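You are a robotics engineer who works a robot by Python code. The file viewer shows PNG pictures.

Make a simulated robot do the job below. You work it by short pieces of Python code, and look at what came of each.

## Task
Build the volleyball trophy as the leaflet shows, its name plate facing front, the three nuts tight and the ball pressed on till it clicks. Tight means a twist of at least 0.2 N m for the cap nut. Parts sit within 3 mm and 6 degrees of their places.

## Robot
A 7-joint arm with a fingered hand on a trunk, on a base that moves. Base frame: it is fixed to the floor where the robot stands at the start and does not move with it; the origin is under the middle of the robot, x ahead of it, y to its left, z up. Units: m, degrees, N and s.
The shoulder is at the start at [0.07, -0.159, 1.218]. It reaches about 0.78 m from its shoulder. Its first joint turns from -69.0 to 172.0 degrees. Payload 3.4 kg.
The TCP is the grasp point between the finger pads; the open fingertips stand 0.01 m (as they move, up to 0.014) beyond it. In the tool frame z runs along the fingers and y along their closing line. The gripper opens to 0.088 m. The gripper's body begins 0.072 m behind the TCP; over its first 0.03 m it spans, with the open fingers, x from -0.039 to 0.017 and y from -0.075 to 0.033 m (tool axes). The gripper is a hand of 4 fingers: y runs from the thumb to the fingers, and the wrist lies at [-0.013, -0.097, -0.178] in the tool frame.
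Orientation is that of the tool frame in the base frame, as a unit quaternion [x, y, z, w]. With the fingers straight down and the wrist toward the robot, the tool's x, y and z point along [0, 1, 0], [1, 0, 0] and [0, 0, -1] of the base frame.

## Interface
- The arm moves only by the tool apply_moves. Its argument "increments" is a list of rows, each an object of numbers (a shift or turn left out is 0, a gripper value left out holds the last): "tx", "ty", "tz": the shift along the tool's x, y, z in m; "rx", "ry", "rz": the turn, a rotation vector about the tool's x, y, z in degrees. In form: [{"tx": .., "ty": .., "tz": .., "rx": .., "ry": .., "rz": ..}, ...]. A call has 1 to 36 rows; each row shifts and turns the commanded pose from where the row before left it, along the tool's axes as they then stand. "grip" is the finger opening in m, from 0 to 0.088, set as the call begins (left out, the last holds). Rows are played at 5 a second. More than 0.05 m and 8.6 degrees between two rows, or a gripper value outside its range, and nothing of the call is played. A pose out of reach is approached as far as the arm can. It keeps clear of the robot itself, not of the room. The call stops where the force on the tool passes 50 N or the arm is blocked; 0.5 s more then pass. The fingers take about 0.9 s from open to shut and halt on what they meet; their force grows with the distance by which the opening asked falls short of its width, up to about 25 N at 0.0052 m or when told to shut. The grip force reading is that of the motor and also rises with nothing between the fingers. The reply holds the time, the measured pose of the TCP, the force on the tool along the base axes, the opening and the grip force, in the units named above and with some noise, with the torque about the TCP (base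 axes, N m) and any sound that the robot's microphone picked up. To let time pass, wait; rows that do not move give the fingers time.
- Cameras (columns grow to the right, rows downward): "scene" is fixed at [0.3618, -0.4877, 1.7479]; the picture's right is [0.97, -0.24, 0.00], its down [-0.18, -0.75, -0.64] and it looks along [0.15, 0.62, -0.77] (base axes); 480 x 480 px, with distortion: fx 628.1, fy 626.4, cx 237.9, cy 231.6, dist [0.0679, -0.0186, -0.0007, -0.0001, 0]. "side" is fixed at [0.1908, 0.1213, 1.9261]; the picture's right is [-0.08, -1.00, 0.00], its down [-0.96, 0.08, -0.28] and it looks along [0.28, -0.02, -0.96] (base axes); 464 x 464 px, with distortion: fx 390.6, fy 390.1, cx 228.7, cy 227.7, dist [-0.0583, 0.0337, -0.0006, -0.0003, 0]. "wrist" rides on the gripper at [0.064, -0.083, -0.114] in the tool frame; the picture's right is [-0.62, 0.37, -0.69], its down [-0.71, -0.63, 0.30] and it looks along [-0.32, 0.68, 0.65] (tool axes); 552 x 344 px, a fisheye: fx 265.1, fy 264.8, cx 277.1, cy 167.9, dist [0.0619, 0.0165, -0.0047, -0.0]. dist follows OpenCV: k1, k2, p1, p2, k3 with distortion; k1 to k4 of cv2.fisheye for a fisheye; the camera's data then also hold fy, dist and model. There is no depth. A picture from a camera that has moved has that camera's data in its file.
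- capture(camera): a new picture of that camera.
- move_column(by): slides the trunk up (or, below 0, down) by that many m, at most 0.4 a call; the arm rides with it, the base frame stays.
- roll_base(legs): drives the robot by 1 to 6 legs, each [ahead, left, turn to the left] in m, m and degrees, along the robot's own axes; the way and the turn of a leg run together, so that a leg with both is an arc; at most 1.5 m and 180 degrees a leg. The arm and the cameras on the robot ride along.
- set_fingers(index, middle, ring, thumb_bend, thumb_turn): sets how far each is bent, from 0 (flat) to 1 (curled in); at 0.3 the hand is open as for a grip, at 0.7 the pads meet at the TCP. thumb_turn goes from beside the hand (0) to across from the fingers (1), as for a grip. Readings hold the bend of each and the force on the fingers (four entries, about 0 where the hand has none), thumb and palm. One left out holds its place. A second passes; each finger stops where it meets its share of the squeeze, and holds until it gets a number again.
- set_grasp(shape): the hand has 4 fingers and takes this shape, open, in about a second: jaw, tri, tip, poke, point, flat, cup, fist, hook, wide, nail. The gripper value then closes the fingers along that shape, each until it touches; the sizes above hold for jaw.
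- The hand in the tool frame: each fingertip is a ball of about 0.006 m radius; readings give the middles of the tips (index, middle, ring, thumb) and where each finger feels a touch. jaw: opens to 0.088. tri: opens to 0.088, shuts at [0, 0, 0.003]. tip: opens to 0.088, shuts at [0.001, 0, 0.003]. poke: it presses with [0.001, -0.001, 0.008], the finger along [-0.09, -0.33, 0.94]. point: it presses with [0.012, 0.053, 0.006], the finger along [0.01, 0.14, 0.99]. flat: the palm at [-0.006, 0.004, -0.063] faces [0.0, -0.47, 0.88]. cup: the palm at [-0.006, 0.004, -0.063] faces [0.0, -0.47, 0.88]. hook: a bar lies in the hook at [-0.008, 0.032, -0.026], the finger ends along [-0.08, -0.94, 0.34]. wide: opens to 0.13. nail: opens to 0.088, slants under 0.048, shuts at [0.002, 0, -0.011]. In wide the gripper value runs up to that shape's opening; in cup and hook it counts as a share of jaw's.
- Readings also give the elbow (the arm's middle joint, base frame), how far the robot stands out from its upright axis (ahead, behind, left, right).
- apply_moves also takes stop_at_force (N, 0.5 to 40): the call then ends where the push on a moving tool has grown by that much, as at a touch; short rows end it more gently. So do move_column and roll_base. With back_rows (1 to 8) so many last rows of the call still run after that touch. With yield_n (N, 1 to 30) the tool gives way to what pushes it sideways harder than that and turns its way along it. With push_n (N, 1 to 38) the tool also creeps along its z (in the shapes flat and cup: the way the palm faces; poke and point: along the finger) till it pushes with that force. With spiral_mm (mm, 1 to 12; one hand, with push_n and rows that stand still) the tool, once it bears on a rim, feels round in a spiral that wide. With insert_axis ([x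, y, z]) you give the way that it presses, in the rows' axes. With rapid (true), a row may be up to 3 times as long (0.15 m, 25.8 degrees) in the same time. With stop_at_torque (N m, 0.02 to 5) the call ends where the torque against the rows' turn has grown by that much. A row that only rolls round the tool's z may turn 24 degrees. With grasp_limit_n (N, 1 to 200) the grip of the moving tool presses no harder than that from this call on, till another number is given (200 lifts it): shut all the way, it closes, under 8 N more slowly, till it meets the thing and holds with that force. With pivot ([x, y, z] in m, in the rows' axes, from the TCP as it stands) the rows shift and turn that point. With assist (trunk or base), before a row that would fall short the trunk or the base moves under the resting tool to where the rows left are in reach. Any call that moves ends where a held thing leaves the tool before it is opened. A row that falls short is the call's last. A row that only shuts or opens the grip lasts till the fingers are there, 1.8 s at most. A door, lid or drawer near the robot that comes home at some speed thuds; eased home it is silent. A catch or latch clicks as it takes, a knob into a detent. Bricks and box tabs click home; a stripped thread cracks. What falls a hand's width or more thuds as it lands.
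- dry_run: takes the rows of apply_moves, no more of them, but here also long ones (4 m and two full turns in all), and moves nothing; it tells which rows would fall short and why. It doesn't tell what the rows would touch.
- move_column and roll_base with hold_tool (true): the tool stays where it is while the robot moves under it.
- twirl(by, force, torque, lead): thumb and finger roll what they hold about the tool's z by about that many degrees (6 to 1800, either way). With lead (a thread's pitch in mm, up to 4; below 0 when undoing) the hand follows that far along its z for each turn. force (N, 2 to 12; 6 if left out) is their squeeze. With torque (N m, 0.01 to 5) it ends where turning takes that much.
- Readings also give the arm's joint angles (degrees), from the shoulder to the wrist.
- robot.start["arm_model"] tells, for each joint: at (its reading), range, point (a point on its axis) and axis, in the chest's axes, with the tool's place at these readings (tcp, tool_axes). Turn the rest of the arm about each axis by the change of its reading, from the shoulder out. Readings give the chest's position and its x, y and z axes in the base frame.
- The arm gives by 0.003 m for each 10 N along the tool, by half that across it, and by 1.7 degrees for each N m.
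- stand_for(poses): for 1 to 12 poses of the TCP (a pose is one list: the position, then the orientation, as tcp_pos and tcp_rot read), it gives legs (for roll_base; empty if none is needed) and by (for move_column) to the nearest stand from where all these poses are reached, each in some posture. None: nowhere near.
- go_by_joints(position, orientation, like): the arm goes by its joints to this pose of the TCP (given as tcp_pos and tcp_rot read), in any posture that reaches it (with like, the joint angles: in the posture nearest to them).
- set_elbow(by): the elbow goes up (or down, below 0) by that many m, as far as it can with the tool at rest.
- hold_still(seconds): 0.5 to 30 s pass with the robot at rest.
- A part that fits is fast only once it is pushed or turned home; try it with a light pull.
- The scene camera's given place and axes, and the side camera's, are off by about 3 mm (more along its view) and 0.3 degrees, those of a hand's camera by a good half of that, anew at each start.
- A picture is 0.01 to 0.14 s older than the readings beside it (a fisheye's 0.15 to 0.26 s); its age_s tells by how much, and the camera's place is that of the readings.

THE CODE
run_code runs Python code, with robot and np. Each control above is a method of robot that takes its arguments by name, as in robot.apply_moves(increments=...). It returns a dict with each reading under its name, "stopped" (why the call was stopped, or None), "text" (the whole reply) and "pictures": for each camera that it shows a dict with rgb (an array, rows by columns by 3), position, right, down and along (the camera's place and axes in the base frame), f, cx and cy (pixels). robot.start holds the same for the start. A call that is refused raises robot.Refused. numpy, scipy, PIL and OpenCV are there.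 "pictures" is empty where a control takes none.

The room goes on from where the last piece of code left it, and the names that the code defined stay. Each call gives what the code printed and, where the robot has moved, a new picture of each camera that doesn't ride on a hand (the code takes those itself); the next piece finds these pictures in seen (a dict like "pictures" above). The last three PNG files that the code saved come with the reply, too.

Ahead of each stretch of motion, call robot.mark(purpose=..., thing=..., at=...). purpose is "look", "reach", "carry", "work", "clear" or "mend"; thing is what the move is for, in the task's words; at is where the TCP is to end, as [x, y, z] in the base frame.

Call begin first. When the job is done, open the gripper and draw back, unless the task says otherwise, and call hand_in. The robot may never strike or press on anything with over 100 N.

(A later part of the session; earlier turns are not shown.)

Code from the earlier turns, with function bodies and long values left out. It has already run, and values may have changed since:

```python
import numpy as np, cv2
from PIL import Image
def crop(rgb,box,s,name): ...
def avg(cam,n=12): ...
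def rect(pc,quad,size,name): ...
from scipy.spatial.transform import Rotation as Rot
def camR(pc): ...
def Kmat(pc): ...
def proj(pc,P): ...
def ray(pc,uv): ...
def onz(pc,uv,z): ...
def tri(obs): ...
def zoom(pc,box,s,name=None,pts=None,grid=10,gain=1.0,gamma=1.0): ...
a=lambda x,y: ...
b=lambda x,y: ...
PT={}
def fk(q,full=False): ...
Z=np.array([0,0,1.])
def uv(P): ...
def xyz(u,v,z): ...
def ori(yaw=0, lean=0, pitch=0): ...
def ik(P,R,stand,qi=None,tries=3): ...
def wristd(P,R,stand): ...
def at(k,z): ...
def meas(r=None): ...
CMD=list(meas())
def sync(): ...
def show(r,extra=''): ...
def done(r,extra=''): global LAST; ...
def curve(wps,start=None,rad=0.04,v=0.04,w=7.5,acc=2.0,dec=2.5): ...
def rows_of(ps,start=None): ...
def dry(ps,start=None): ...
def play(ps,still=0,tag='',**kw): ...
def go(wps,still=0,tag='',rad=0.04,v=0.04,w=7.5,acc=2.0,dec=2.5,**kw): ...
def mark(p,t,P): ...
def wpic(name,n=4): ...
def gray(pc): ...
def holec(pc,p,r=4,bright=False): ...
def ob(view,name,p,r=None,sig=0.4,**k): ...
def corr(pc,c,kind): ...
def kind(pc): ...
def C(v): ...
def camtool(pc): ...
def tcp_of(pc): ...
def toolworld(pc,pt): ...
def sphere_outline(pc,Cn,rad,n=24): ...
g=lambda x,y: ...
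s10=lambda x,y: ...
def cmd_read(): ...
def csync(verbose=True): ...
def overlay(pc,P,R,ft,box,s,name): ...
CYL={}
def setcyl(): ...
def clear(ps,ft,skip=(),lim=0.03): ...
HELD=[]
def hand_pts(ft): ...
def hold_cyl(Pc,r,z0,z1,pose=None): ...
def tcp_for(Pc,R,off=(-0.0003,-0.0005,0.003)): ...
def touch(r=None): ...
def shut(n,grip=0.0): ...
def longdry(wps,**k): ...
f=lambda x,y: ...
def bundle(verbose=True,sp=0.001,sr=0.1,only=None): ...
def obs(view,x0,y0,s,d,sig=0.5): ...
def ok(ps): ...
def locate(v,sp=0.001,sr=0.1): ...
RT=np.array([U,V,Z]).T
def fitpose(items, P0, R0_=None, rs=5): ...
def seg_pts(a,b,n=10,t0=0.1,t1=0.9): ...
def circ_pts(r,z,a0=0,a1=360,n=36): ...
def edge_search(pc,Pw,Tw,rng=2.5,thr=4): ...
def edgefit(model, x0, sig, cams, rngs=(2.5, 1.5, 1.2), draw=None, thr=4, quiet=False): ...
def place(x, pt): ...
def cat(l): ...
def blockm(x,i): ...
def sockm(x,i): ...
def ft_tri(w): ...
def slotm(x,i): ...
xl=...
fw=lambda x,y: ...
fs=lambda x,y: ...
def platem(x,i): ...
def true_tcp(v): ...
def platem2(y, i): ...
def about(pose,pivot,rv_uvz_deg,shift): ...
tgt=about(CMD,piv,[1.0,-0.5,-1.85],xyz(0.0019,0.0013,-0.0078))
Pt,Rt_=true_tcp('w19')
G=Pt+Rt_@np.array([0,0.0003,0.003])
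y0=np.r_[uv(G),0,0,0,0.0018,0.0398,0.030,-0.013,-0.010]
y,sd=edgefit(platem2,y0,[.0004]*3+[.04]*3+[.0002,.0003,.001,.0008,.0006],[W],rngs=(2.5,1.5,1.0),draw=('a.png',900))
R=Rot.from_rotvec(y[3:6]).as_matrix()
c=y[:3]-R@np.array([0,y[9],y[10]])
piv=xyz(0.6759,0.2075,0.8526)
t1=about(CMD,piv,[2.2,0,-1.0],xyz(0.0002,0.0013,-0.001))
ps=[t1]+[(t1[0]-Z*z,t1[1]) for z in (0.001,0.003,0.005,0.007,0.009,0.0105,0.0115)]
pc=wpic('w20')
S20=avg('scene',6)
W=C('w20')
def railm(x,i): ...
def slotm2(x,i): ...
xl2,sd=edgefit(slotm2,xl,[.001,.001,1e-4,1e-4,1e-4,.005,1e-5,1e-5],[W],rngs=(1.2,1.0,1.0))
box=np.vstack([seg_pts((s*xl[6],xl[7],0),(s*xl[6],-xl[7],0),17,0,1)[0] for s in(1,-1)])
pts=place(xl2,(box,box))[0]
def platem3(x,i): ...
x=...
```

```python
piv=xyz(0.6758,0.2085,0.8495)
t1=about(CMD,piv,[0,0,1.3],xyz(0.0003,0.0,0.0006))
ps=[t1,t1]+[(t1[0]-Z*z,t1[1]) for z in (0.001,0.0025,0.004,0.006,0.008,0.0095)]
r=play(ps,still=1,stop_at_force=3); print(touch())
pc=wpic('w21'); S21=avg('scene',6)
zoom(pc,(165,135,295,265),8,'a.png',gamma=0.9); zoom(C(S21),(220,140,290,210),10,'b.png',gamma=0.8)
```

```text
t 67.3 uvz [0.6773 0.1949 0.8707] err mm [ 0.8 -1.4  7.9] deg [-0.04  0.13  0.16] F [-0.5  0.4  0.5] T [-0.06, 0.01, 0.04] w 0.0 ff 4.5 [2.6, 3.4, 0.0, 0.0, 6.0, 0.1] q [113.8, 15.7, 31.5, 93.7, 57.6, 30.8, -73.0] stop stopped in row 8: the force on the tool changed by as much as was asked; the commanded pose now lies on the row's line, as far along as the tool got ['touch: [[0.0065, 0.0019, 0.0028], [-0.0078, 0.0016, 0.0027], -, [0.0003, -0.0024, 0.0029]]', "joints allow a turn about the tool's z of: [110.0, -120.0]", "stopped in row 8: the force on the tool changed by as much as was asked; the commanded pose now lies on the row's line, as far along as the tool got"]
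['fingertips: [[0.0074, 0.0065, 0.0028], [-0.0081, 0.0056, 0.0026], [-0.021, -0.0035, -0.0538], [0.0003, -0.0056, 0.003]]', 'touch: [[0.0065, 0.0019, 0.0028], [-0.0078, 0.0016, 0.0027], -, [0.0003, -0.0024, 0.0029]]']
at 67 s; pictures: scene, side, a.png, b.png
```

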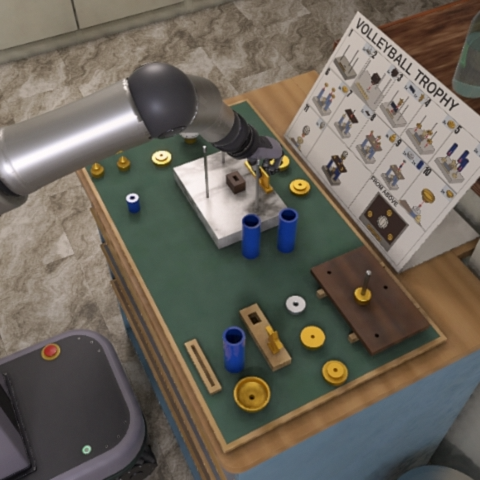

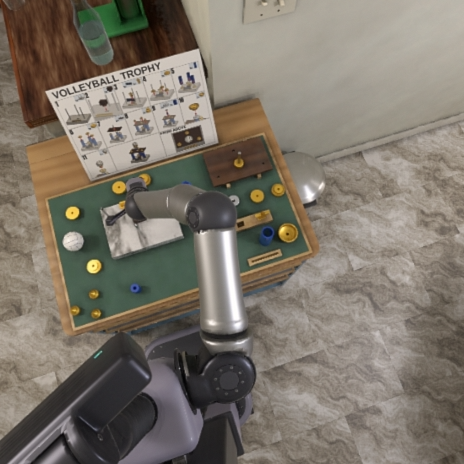

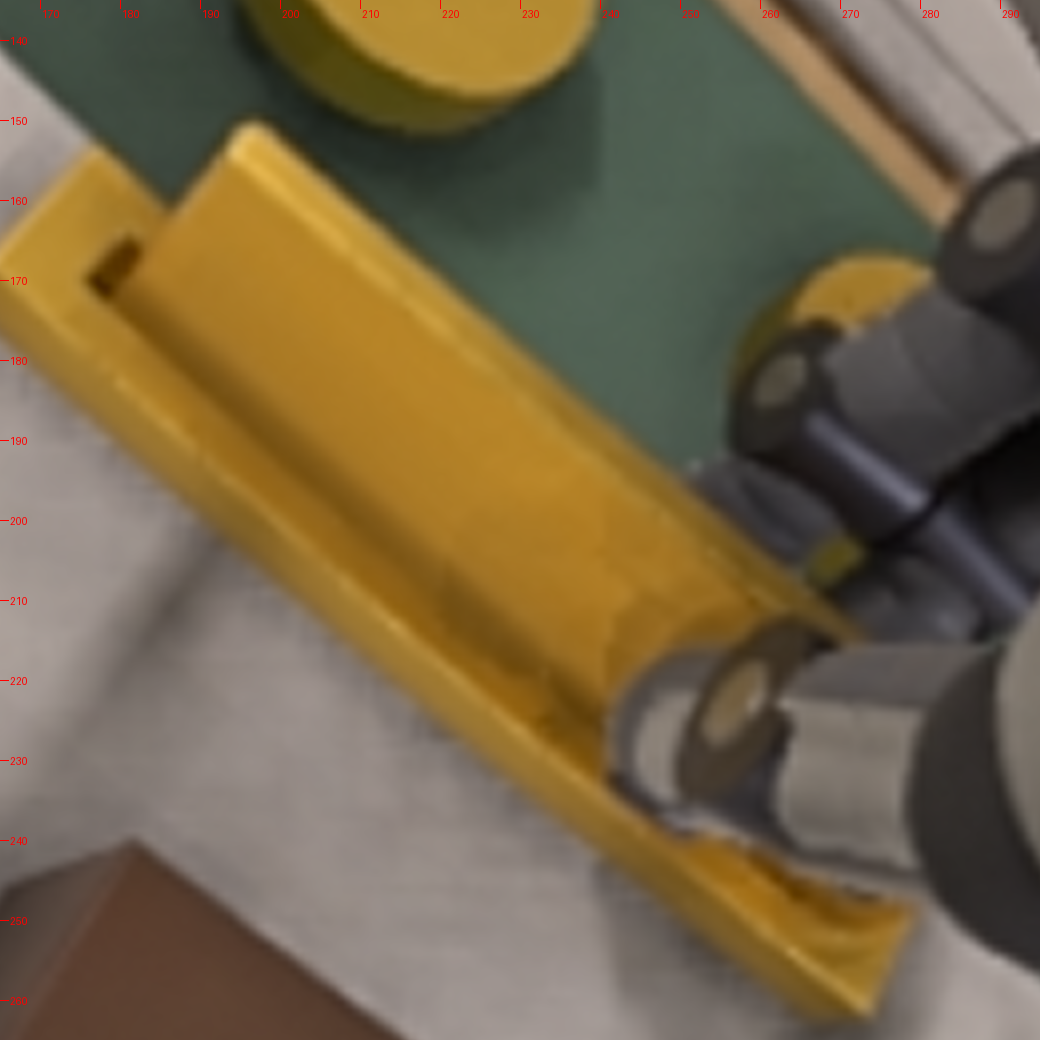

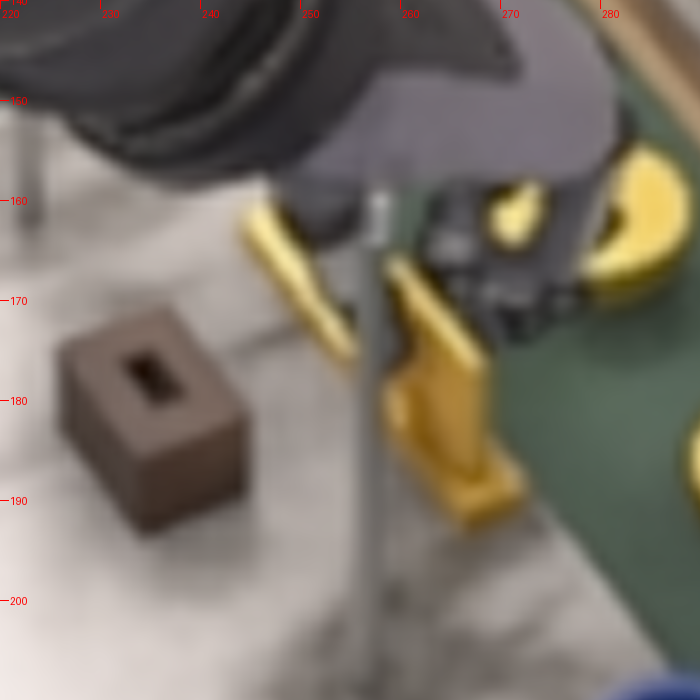

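```python
csync()
P0_=CMD[0].copy(); R_=CMD[1]
ps=[(P0_+xyz(0,0.0012,0.0003),R_),(P0_+xyz(0,0.0021,0),R_)]+[(P0_+xyz(0,0.0021-0.0001*z*1000,-z),R_) for z in (0.001,0.0025,0.004,0.006,0.0075,0.0085)]
r=play(ps,still=1,stop_at_force=3.5); print(touch())
pc=wpic('w22'); S22=avg('scene',6)
zoom(pc,(165,135,295,265),8,'a.png',gamma=0.9); zoom(C(S22),(220,140,290,210),10,'b.png',gamma=0.8)
```

```text
csync [-0.7  1.4 -2.1] [ 0.07 -0.17 -0.13] 0.0008 20
 t 69.6 uvz [0.6773 0.198  0.864 ] err mm [0.7 0.4 3.9] deg [-0.    0.07  0.13] F [-0.  -1.8  1. ] T [-0.03, 0.02, -0.02] w 0.0 ff 4.5 [2.6, 3.3, 0.0, 0.0, 6.3, 0.1] q [112.9, 15.3, 31.5, 93.0, 56.9, 30.8, -72.2] stop stopped in row 9: the force on the tool changed by as much as was asked; the commanded pose now lies on the row's line, as far along as the tool got ['touch: [[0.0076, 0.002, 0.0034], [-0.0085, 0.0016, 0.0032], -, [-0.0003, -0.0017, 0.0028]]', "joints allow a turn about the tool's z of: [110.0, -110.0]", "stopped in row 9: the force on the tool changed by as much as was asked; the commanded pose now lies on the row's line, as far along as the tool got"]
['fingertips: [[0.0074, 0.0065, 0.0028], [-0.0081, 0.0056, 0.0026], [-0.021, -0.0035, -0.0538], [-0.0014, -0.0055, 0.0026]]', 'touch: [[0.0076, 0.002, 0.0034], [-0.0085, 0.0016, 0.0032], -, [-0.0003, -0.0017, 0.0028]]']
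at 70 s; pictures: scene, side, a.png, b.png
```

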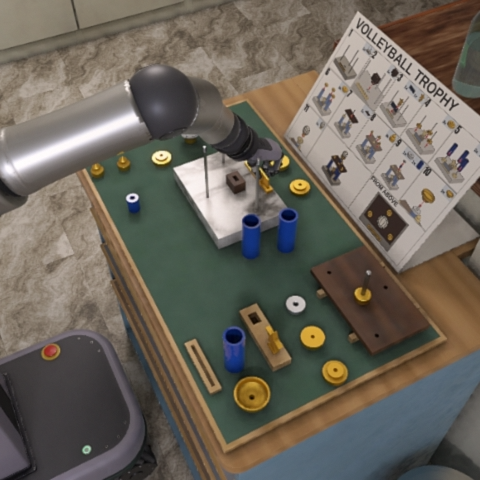

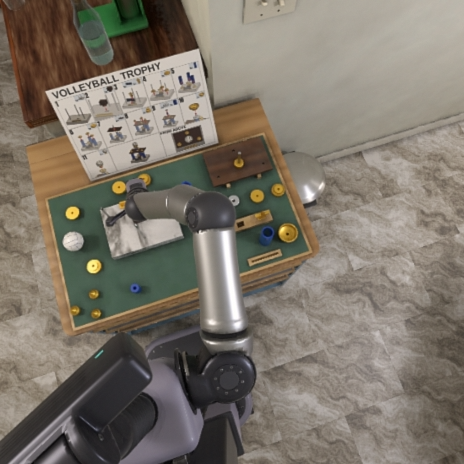

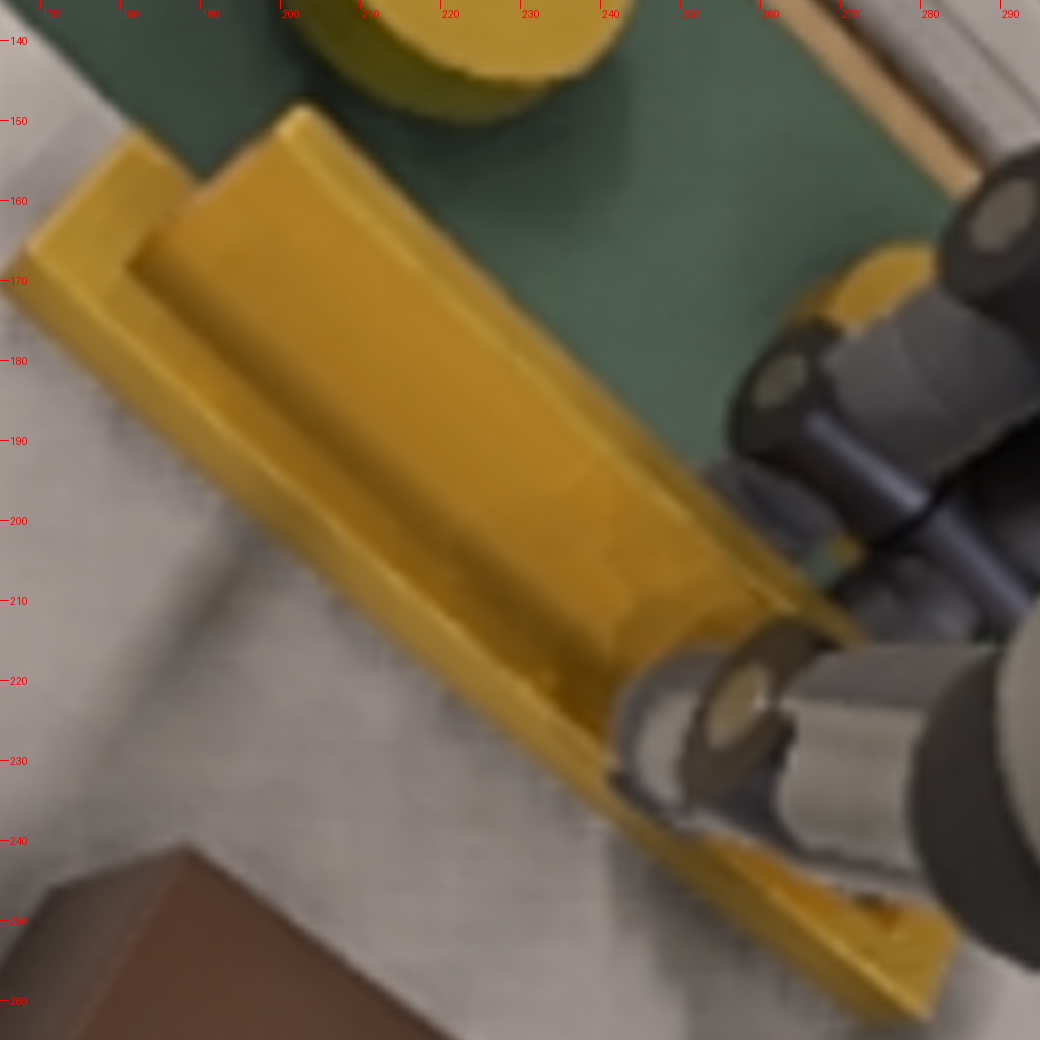

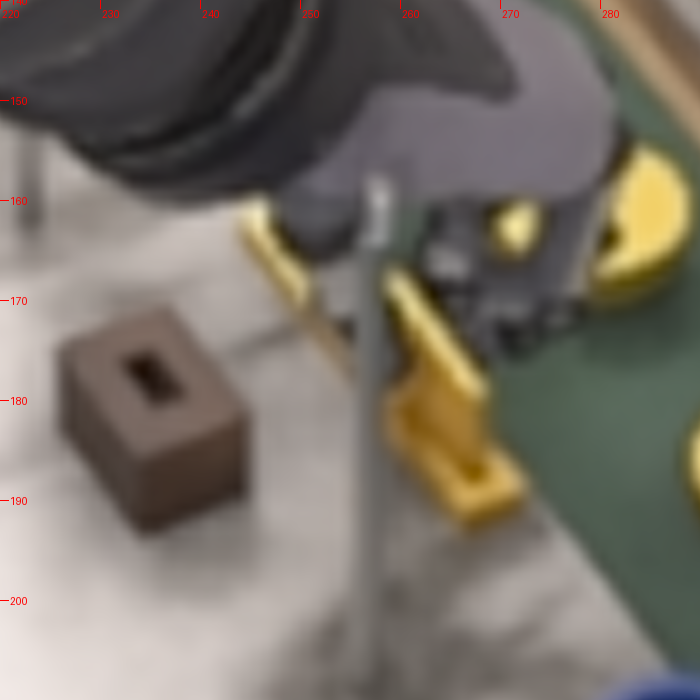

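```python
HELD.clear()
im=Image.new('RGB',(1600,800)); im.paste(zoom(C('S5'),(255,318,295,358),20,gamma=0.8,grid=5),(0,0)); im.paste(zoom(C('w6'),(15,284,95,364),10,gamma=0.8),(800,0)); im.save('a.png')
im=Image.new('RGB',(1600,800)); im.paste(zoom(C('w5'),(160,280,210,330),16,gamma=0.8,grid=5),(0,0)); im.paste(zoom(C('w4'),(260,240,340,320),10,gamma=0.8),(800,0)); im.save('b.png')
zoom(C('w18'),(160,245,230,320),12,'c.png',gamma=0.7)
```

```text
at 70 s; pictures: a.png, b.png, c.png
```

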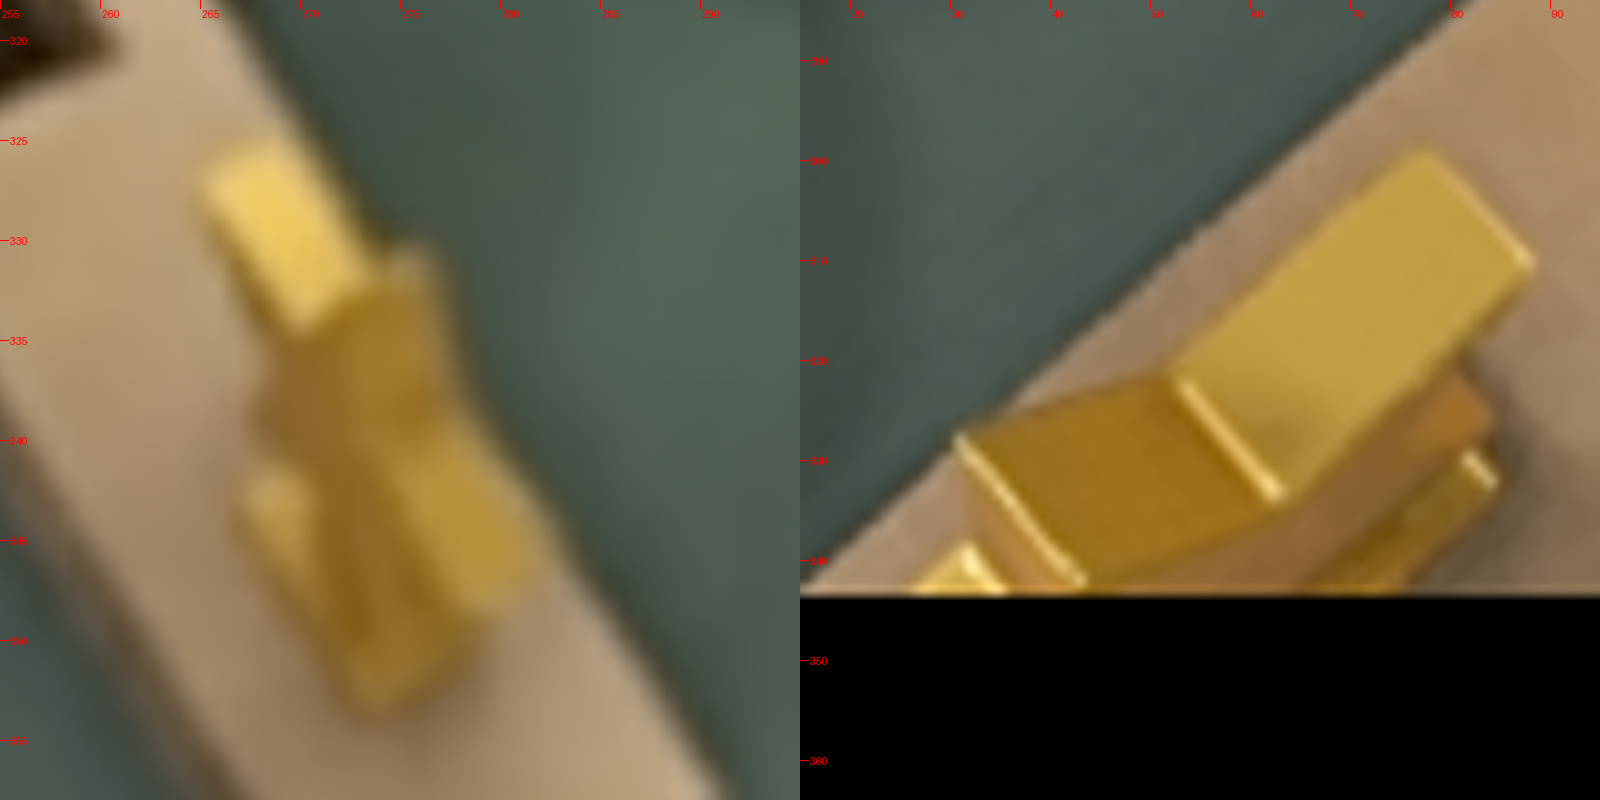

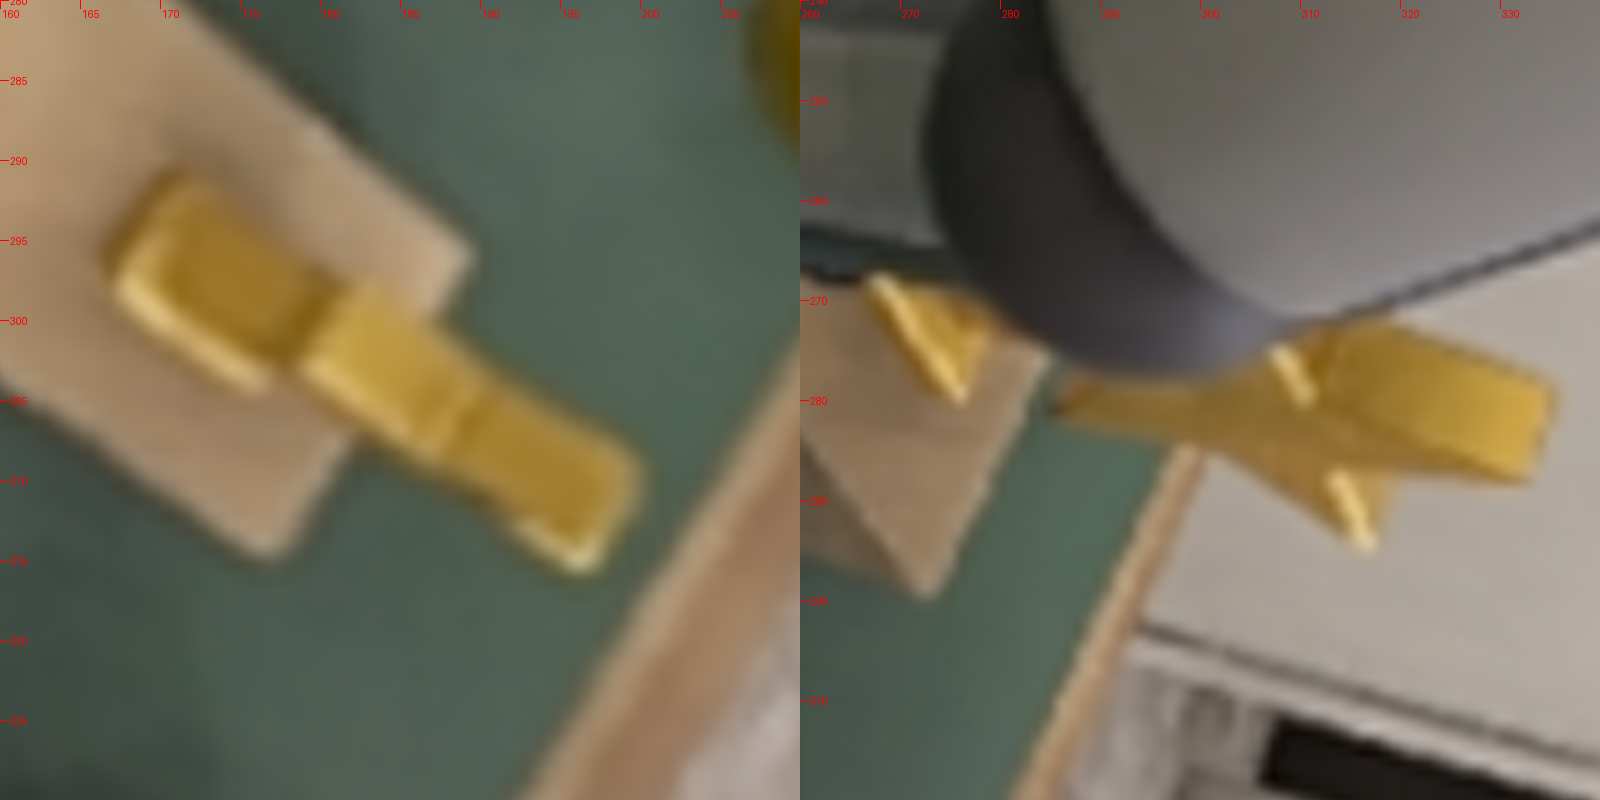

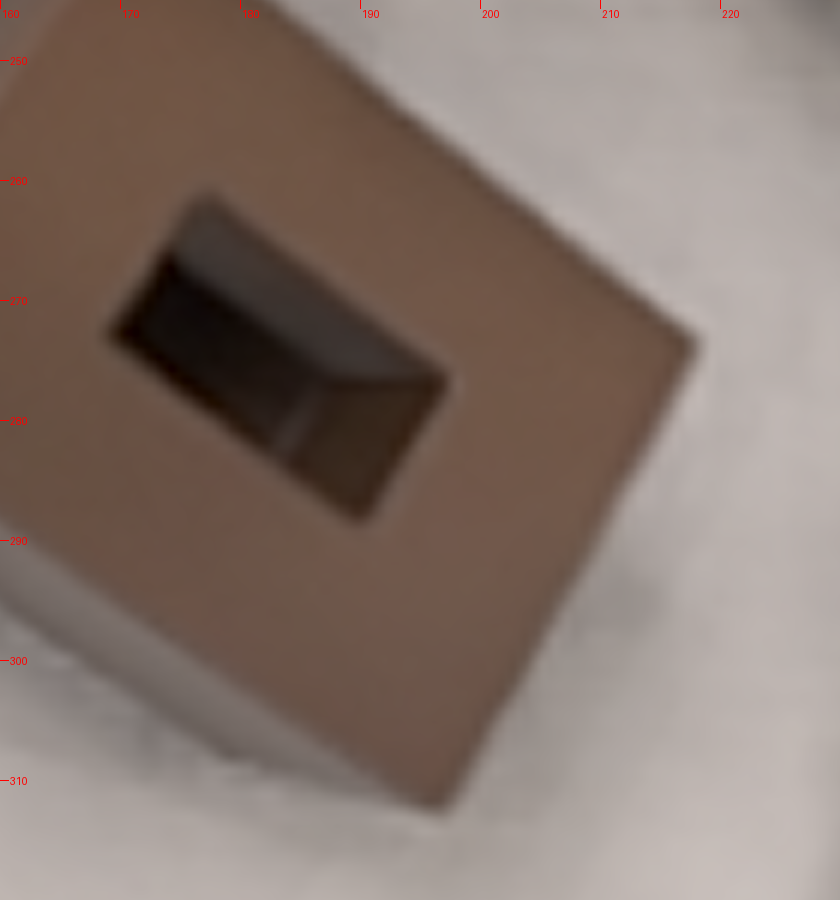

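```python
for n,o in dict(Ln=[('w6',(77.2,298.7)),('S5',(264.75,327.15))],Lf=[('w6',(88.6,310.4)),('S5',(268.9,324.75))],Tn=[('w6',(30.3,327.6)),('w4',(333.2,288.2)),('w5',(196.3,316))],Tf=[('w6',(43.8,342.5)),('w4',(336,279)),('S5',(276.2,330.1))],Rn=[('w4',(317.2,294.8)),('S5',(278.75,349.3))],
   footL=[('w6',(84.8,332.3)),('w5',(171,291))],inL=[('w6',(52.5,321.3)),('S5',(270,334.8))]).items():
    P,e=tri([(C(v),p) for v,p in o]); print(n,np.round(uv(P),4),e)
def bslot(x,i):
    a,b=x[6:8]; return place(x,cat([seg_pts((a,b,0),(-a,b,0),6),seg_pts((a,b,0),(a,-b,0)),seg_pts((-a,b,0),(-a,-b,0)),seg_pts((a,-b,0),(-a,-b,0),6)]))
xb,sd=edgefit(bslot,[0.6252,0.2080,0.8655,0,0,0,0.0038,0.007],[.002]*3+[1e-4,1e-4,.05,.001,.001],[C('w18'),C('S15')],draw=('a.png',500))
print(np.round(xb,4),np.degrees(xb[5]))
```

```text
Ln [ 0.5154 -0.1114  0.8621] [array([ 0.08, -1.74]), array([0.48, 0.16])]
Lf [ 0.5233 -0.1109  0.863 ] [array([-0.02, -1.69]), array([0.47, 0.13])]
Tn [ 0.5154 -0.1329  0.8784] [array([ 0.62, -2.51]), array([-1.75,  1.38]), array([ 1.51, -0.77])]
Tf [ 0.5237 -0.1326  0.879 ] [array([ 0.22, -1.61]), array([-0.09,  0.35]), array([0.48, 0.01])]
Rn [ 0.5159 -0.1558  0.8624] [array([-0.76,  0.93]), array([ 0.43, -0.42])]
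footL [ 0.5249 -0.1235  0.8249] [array([0., 0.]), array([-0.,  0.])]
inL [ 0.5159 -0.1273  0.8621] [array([-0.03, -1.09]), array([0.3 , 0.07])]
edgefit n [32, 32] med px 0.1 sd [0.07 0.09 0.22 0.1  0.1  9.89 0.04 0.06]
[ 0.6256  0.2081  0.8649 -0.      0.      0.0116  0.004   0.0074] 0.6639458882144892
at 70 s; pictures: a.png
```

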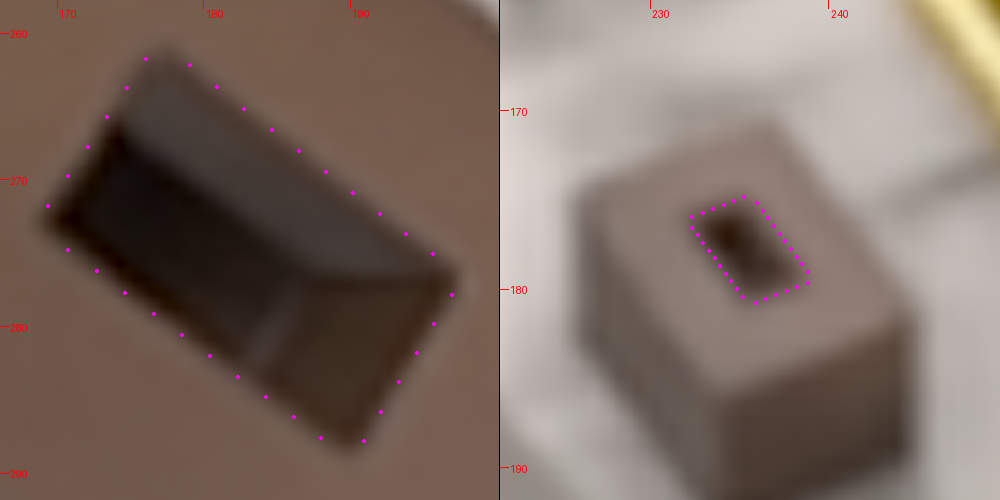

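```python
CYL.pop('star',None)
Ps=xyz(0.5198,-0.1330,0.8585)
for l in (0,8): print(l,clear([(Ps,ori(0,l,0))],ft_tri(0.022)),clear([(xyz(0.6258,0.2084,0.8585+0.040),ori(0,l,0))],ft_tri(0.02)))
csync(); Rs=ori(0,0,0)
mark('clear','name plate',CMD[0]+Z*0.15)
done(robot.apply_moves(increments=[dict(tx=0.0)],grip=0.022))
mark('reach','star',Ps)
wps=[(np.r_[CMD[0][:2],1.02],Rs),(xyz(0.56,0.0,1.01),Rs),(Ps+Z*0.09,Rs),(Ps+Z*0.04,Rs)]
ps=curve(wps,v=0.043,rad=[0.035,0.06,0.03]); g_=ok(ps); print(len(ps),g_,clear(ps,ft_tri(0.022)))
if g_[0]:
    play(ps,still=2)
    pc=wpic('w23'); S23=avg('scene',6); D23=avg('side',6)
    SC=xyz(0.5196,-0.1333,0.855)
    def starpoly(Ro=0.0234,Ri=0.0095):
        t=np.radians(90+36*np.arange(10)); r=np.where(np.arange(10)%2==0,Ro,Ri); return np.c_[r*np.cos(t),r*np.sin(t)]
    sp=starpoly(); pts=np.array([SC+xyz(s*0.004,p[0],p[1]) for p in sp for s in (-1,)])
    zoom(C('w23'),(120,130,340,344),5,'a.png',grid=20,pts=pts,gamma=0.75)
    zoom(C(S23),(210,130,290,210),10,'b.png',gamma=0.8)
```

```text
0 {'tubeC': (np.float64(9.1), 'thumb')} {'rodR': (np.float64(29.7), 'palm'), 'rodN': (np.float64(13.7), 'ring'), 'block': (np.float64(23.0), 'f0')}
8 {'tubeC': (np.float64(8.0), 'thumb')} {'rodN': (np.float64(13.7), 'ring'), 'block': (np.float64(22.1), 'f0')}
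csync [-0.3 -0.1 -1.2] [ 0.02 -0.06 -0.11] 0.0009 20
 t 70.9 uvz [0.6777 0.1982 0.8631] err mm [0.7 0.3 0.3] deg [-0.02  0.06  0.11] F [0.4 0.4 0.2] T [0.01, -0.02, 0.01] w 0.0213 ff 0.0 [0.1, 0.0, 0.1, 0.1, 0.0, 0.0] q [112.8, 15.2, 31.5, 93.0, 56.8, 30.8, -72.2] stop None ['mean force: [-0.07, -0.51, 0.36]', "joints allow a turn about the tool's z of: [110.0, -110.0]"]
16 (True, 'every row is in reach') {'rodR': (np.float64(9.3), 'ring'), 'rodN': (np.float64(28.3), 'ring'), 'block': (np.float64(9.3), 'thumb'), 'tubeC': (np.float64(23.4), 'thumb')}
 t 75.0 uvz [ 0.5205 -0.1325  0.8994] err mm [0.7 0.5 0.9] deg [-0.09 -0.07  0.06] F [-0.  -0.5 -0.2] T [0.01, 0.04, 0.04] w 0.0215 ff 0.1 [0.1, 0.0, 0.1, 0.0, 0.1, 0.0] q [168.8, 59.6, -30.2, 114.6, 55.3, 8.6, -118.9] stop None ['mean force: [0.07, 0.1, -0.37]', "joints allow a turn about the tool's z of: [0.0, -170.0]"]
at 75 s; pictures: scene, side, a.png, b.png
```

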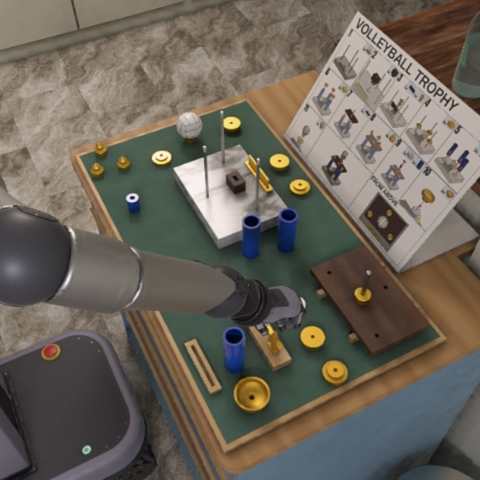

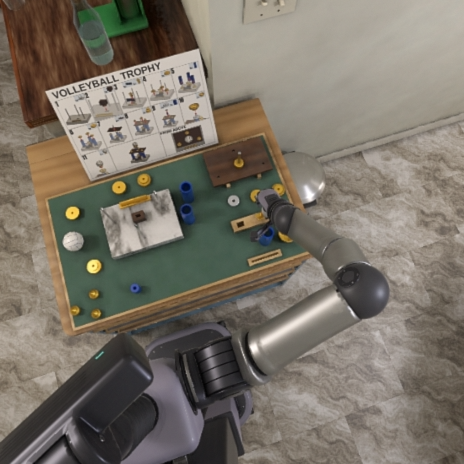

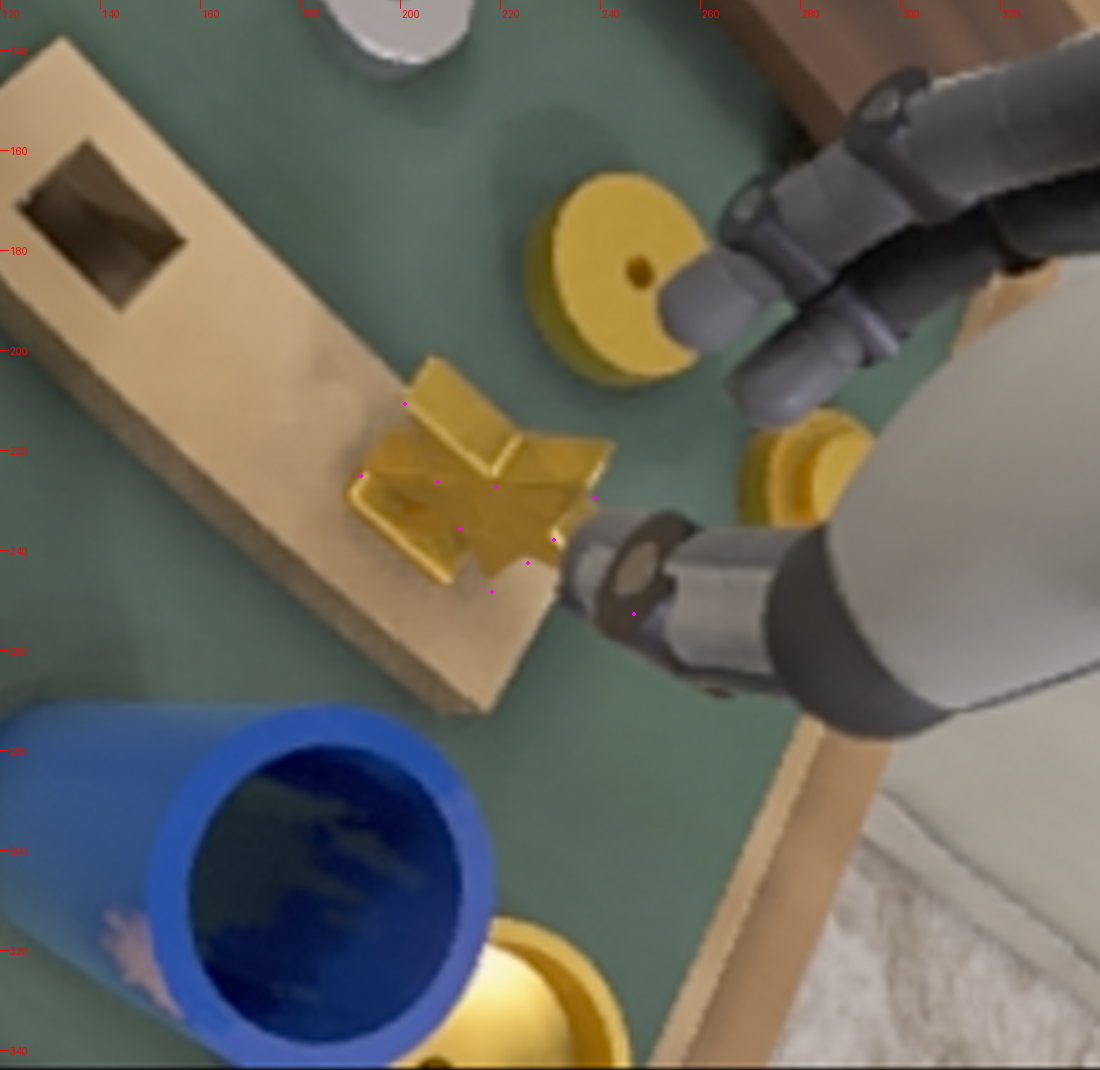

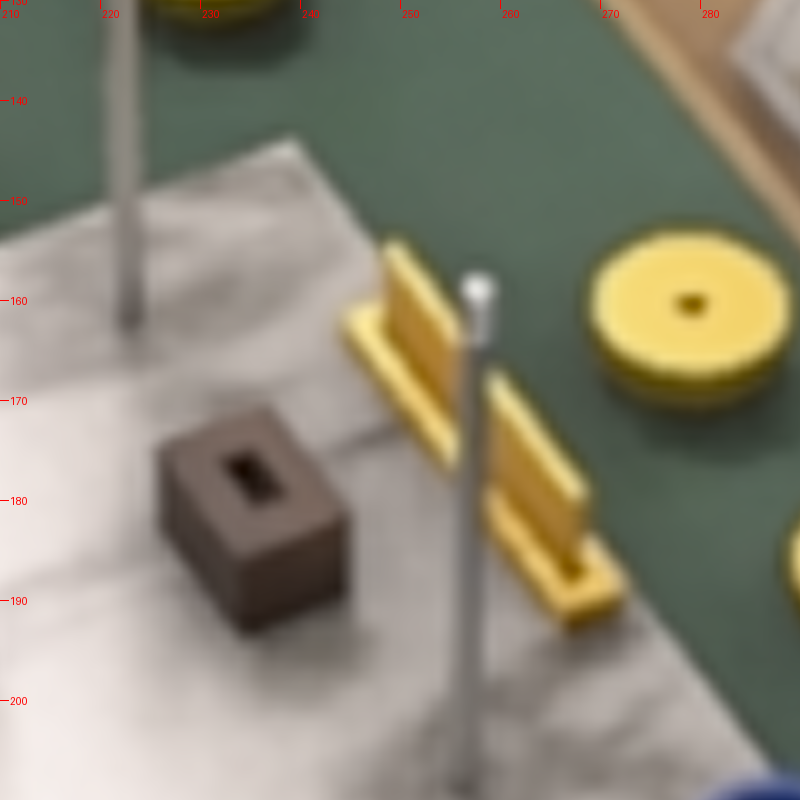

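```python
csync()
Ps=xyz(0.5198,-0.1321,0.858)
go([(Ps,Rs)],v=0.02)
shut(6); pa=wpic('w24')
Pin=xyz(0.6257,0.2081,0.858+0.8649-0.8248); pre=Pin+Z*0.024
HELD[:]=[(np.array([0,0,0.003]),0.024),(np.array([0,0,0.036]),0.01)]
CYL['plate']=(xyz(0.676,0.209,0),0.003,0.84,0.872)
ps=curve([(Ps+Z*0.018,Rs)],v=0.009,acc=1.5,dec=0.01)
ps+=curve([(Ps+Z*0.10,Rs),(xyz(0.57,0.02,1.035),Rs),(np.r_[Pin[:2],1.04],Rs),(pre,Rs)],start=ps[-1],rad=[0.03,0.06,0.03],acc=2,dec=3.5)
g_=ok(ps); print(len(ps),g_,clear(ps,ft_tri(0.008)))
if g_[0]:
    mark('carry','star',Pin)
    play(ps,still=2); print(touch())
    pc=wpic('w25'); S25=avg('scene',8)
    im=Image.new('RGB',(1680,840)); im.paste(zoom(pa,(180,160,300,280),7,gamma=0.7),(0,0)); im.paste(zoom(pc,(180,160,300,280),7,gamma=0.7),(840,0)); im.save('a.png')
    zoom(C('w25'),(0,0,460,344),3,'b.png',grid=20,pts=np.array(list(PT.values())),gamma=0.75)
    zoom(C(S25),(200,125,280,205),11,'c.png',gamma=0.8)
```

```text
csync [ 0.7 -0.5  0.3] [-0.08  0.01  0.03] 0.001 20
 t 77.0 uvz [ 0.52   -0.1309  0.8585] err mm [0.2 1.2 0.5] deg [-0.09 -0.07  0.15] F [ 0.1 -0.1 -0.4] T [-0.01, 0.0, 0.0] w 0.0215 ff 0.2 [0.0, 0.0, 0.0, 0.1, 0.1, 0.0] q [163.8, 68.0, -26.6, 111.8, 42.7, 12.0, -112.4] stop None ["joints allow a turn about the tool's z of: [50.0, -170.0]"]
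shut t 78.6 uvz [ 0.52   -0.1305  0.8589] err mm [0.2 1.6 0.9] deg [-0.09 -0.07  0.15] F [0.2 0.3 0.2] T [-0.03, 0.0, 0.0] w 0.0024 ff 5.7 [3.3, 3.4, 0.0, 0.0, 6.6, 0.0] q [164.0, 68.0, -26.7, 111.9, 42.7, 12.1, -112.3] stop None ['mean force: [0.14, 0.14, 0.05]', 'touch: [[0.0068, 0.0048, 0.0033], [-0.0066, 0.0031, 0.0038], -, [-0.0008, -0.005, 0.0028]]', "joints allow a turn about the tool's z of: [50.0, -170.0]"]
[[0.0069, 0.008, 0.0027], [-0.0075, 0.0065, 0.0043], [-0.0211, -0.006, -0.0512], [0.0005, -0.0097, 0.0032]]
20 (False, "would fall short: row 17 (row 17: the arm would meet the robot's body; short by 0.029 m and 0.0 degrees; another posture of the arm reaches the last p") {'tubeC': (np.float64(11.2), 'thumb'), 'rodR': (np.float64(28.0), 'held'), 'rodN': (np.float64(20.8), 'thumb'), 'block': (np.float64(10.6), 'held')}
at 79 s; pictures: scene, side
```

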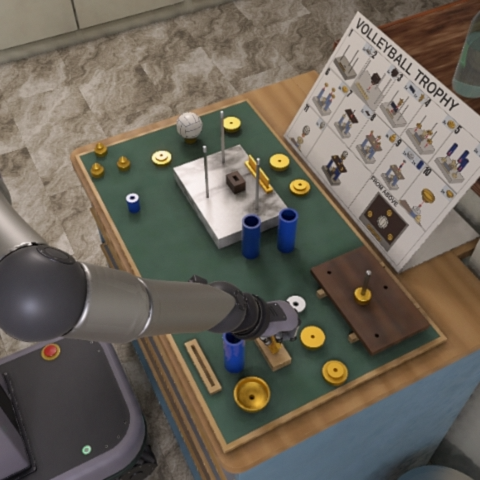

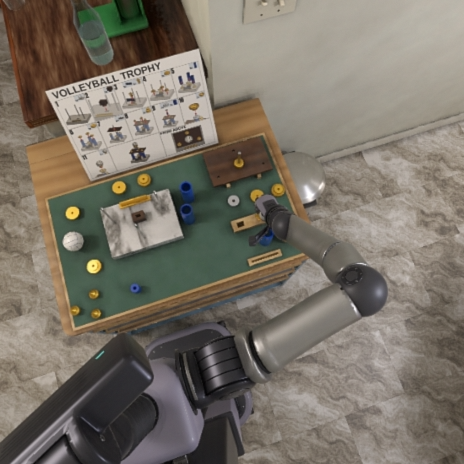

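```python
best=None
for zt,um,yw in [(1.025,0.60,0),(1.025,0.60,20),(1.03,0.62,0),(1.025,0.58,-20),(1.025,0.62,20)]:
    ps=curve([(Ps+Z*0.018,Rs)],v=0.009,acc=1.5,dec=0.01)
    ps+=curve([(Ps+Z*0.09,Rs),(xyz(um,0.03,zt+0.005),ori(yw)),(np.r_[Pin[:2],zt+0.003],Rs),(pre,Rs)],start=ps[-1],rad=[0.03,0.06,0.03],acc=2,dec=3.5)
    g_=ok(ps); cl=clear(ps,ft_tri(0.008)); print(zt,um,yw,len(ps),g_,cl)
    if g_[0] and best is None and min(v[0] for v in cl.values())>8: best=ps
if best:
    mark('carry','star',Pin)
    play(best,still=2); print(touch())
    pc=wpic('w25'); S25=avg('scene',8)
    im=Image.new('RGB',(1680,840)); im.paste(zoom(pa,(180,160,300,280),7,gamma=0.7),(0,0)); im.paste(zoom(pc,(180,160,300,280),7,gamma=0.7),(840,0)); im.save('a.png')
    zoom(C('w25'),(0,0,460,344),3,'b.png',grid=20,pts=np.array(list(PT.values())),gamma=0.75)
    zoom(C(S25),(200,125,280,205),11,'c.png',gamma=0.8)
```

```text
1.025 0.6 0 20 (False, "would fall short: row 17 (row 17: the arm would meet the robot's body; short by 0.015 m and 0.0 degrees; another posture of the arm reaches the last p") {'tubeC': (np.float64(11.2), 'thumb'), 'rodR': (np.float64(14.0), 'held'), 'rodN': (np.float64(20.8), 'thumb'), 'block': (np.float64(10.6), 'held')}
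1.025 0.6 20 20 (False, "would fall short: row 17 (row 17: the arm would meet the robot's body; short by 0.028 m and 0.0 degrees; another posture of the arm reaches the last p") {'tubeC': (np.float64(11.2), 'thumb'), 'rodR': (np.float64(14.0), 'held'), 'rodN': (np.float64(20.8), 'thumb'), 'block': (np.float64(10.6), 'held')}
1.03 0.62 0 20 (False, "would fall short: row 17 (row 17: the arm would meet the robot's body; short by 0.023 m and 0.0 degrees; another posture of the arm reaches the last p") {'tubeC': (np.float64(11.2), 'thumb'), 'rodR': (np.float64(15.2), 'held'), 'rodN': (np.float64(20.8), 'thumb'), 'block': (np.float64(10.6), 'held')}
1.025 0.58 -20 20 (True, 'every row is in reach') {'tubeC': (np.float64(11.2), 'thumb'), 'rodR': (np.float64(19.0), 'held'), 'rodN': (np.float64(20.8), 'thumb'), 'block': (np.float64(10.6), 'held')}
1.025 0.62 20 20 (False, "would fall short: row 17 (row 17: the arm would meet the robot's body; short by 0.027 m and 0.0 degrees; another posture of the arm reaches the last p") {'tubeC': (np.float64(11.2), 'thumb'), 'rodR': (np.float64(10.2), 'held'), 'rodN': (np.float64(20.8), 'thumb'), 'block': (np.float64(10.6), 'held')}
 t 83.5 uvz [0.6257 0.2082 0.9222] err mm [-0.   0.1  0.1] deg [0.59 0.17 0.06] F [ 0.4 -0.6 -0.2] T [0.01, -0.04, -0.03] w 0.0021 ff 5.8 [2.7, 3.3, 0.0, 0.0, 6.1, 0.0] q [132.1, 5.7, 23.2, 109.2, 61.5, 26.7, -61.8] stop None ['mean force: [-0.18, 0.07, -0.22]', 'touch: [[0.0068, 0.0032, 0.0044], [-0.0073, 0.0037, 0.004], -, [-0.0001, -0.0053, 0.0029]]', "joints allow a turn about the tool's z of: [330.0, -190.0]"]
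['fingertips: [[0.0073, 0.0082, 0.0042], [-0.0075, 0.0065, 0.0043], [-0.0205, -0.0035, -0.0556], [-0.0007, -0.009, 0.0028]]', 'touch: [[0.0068, 0.0032, 0.0044], [-0.0073, 0.0037, 0.004], -, [-0.0001, -0.0053, 0.0029]]']
at 84 s; pictures: scene, side, a.png, b.png, c.png
```

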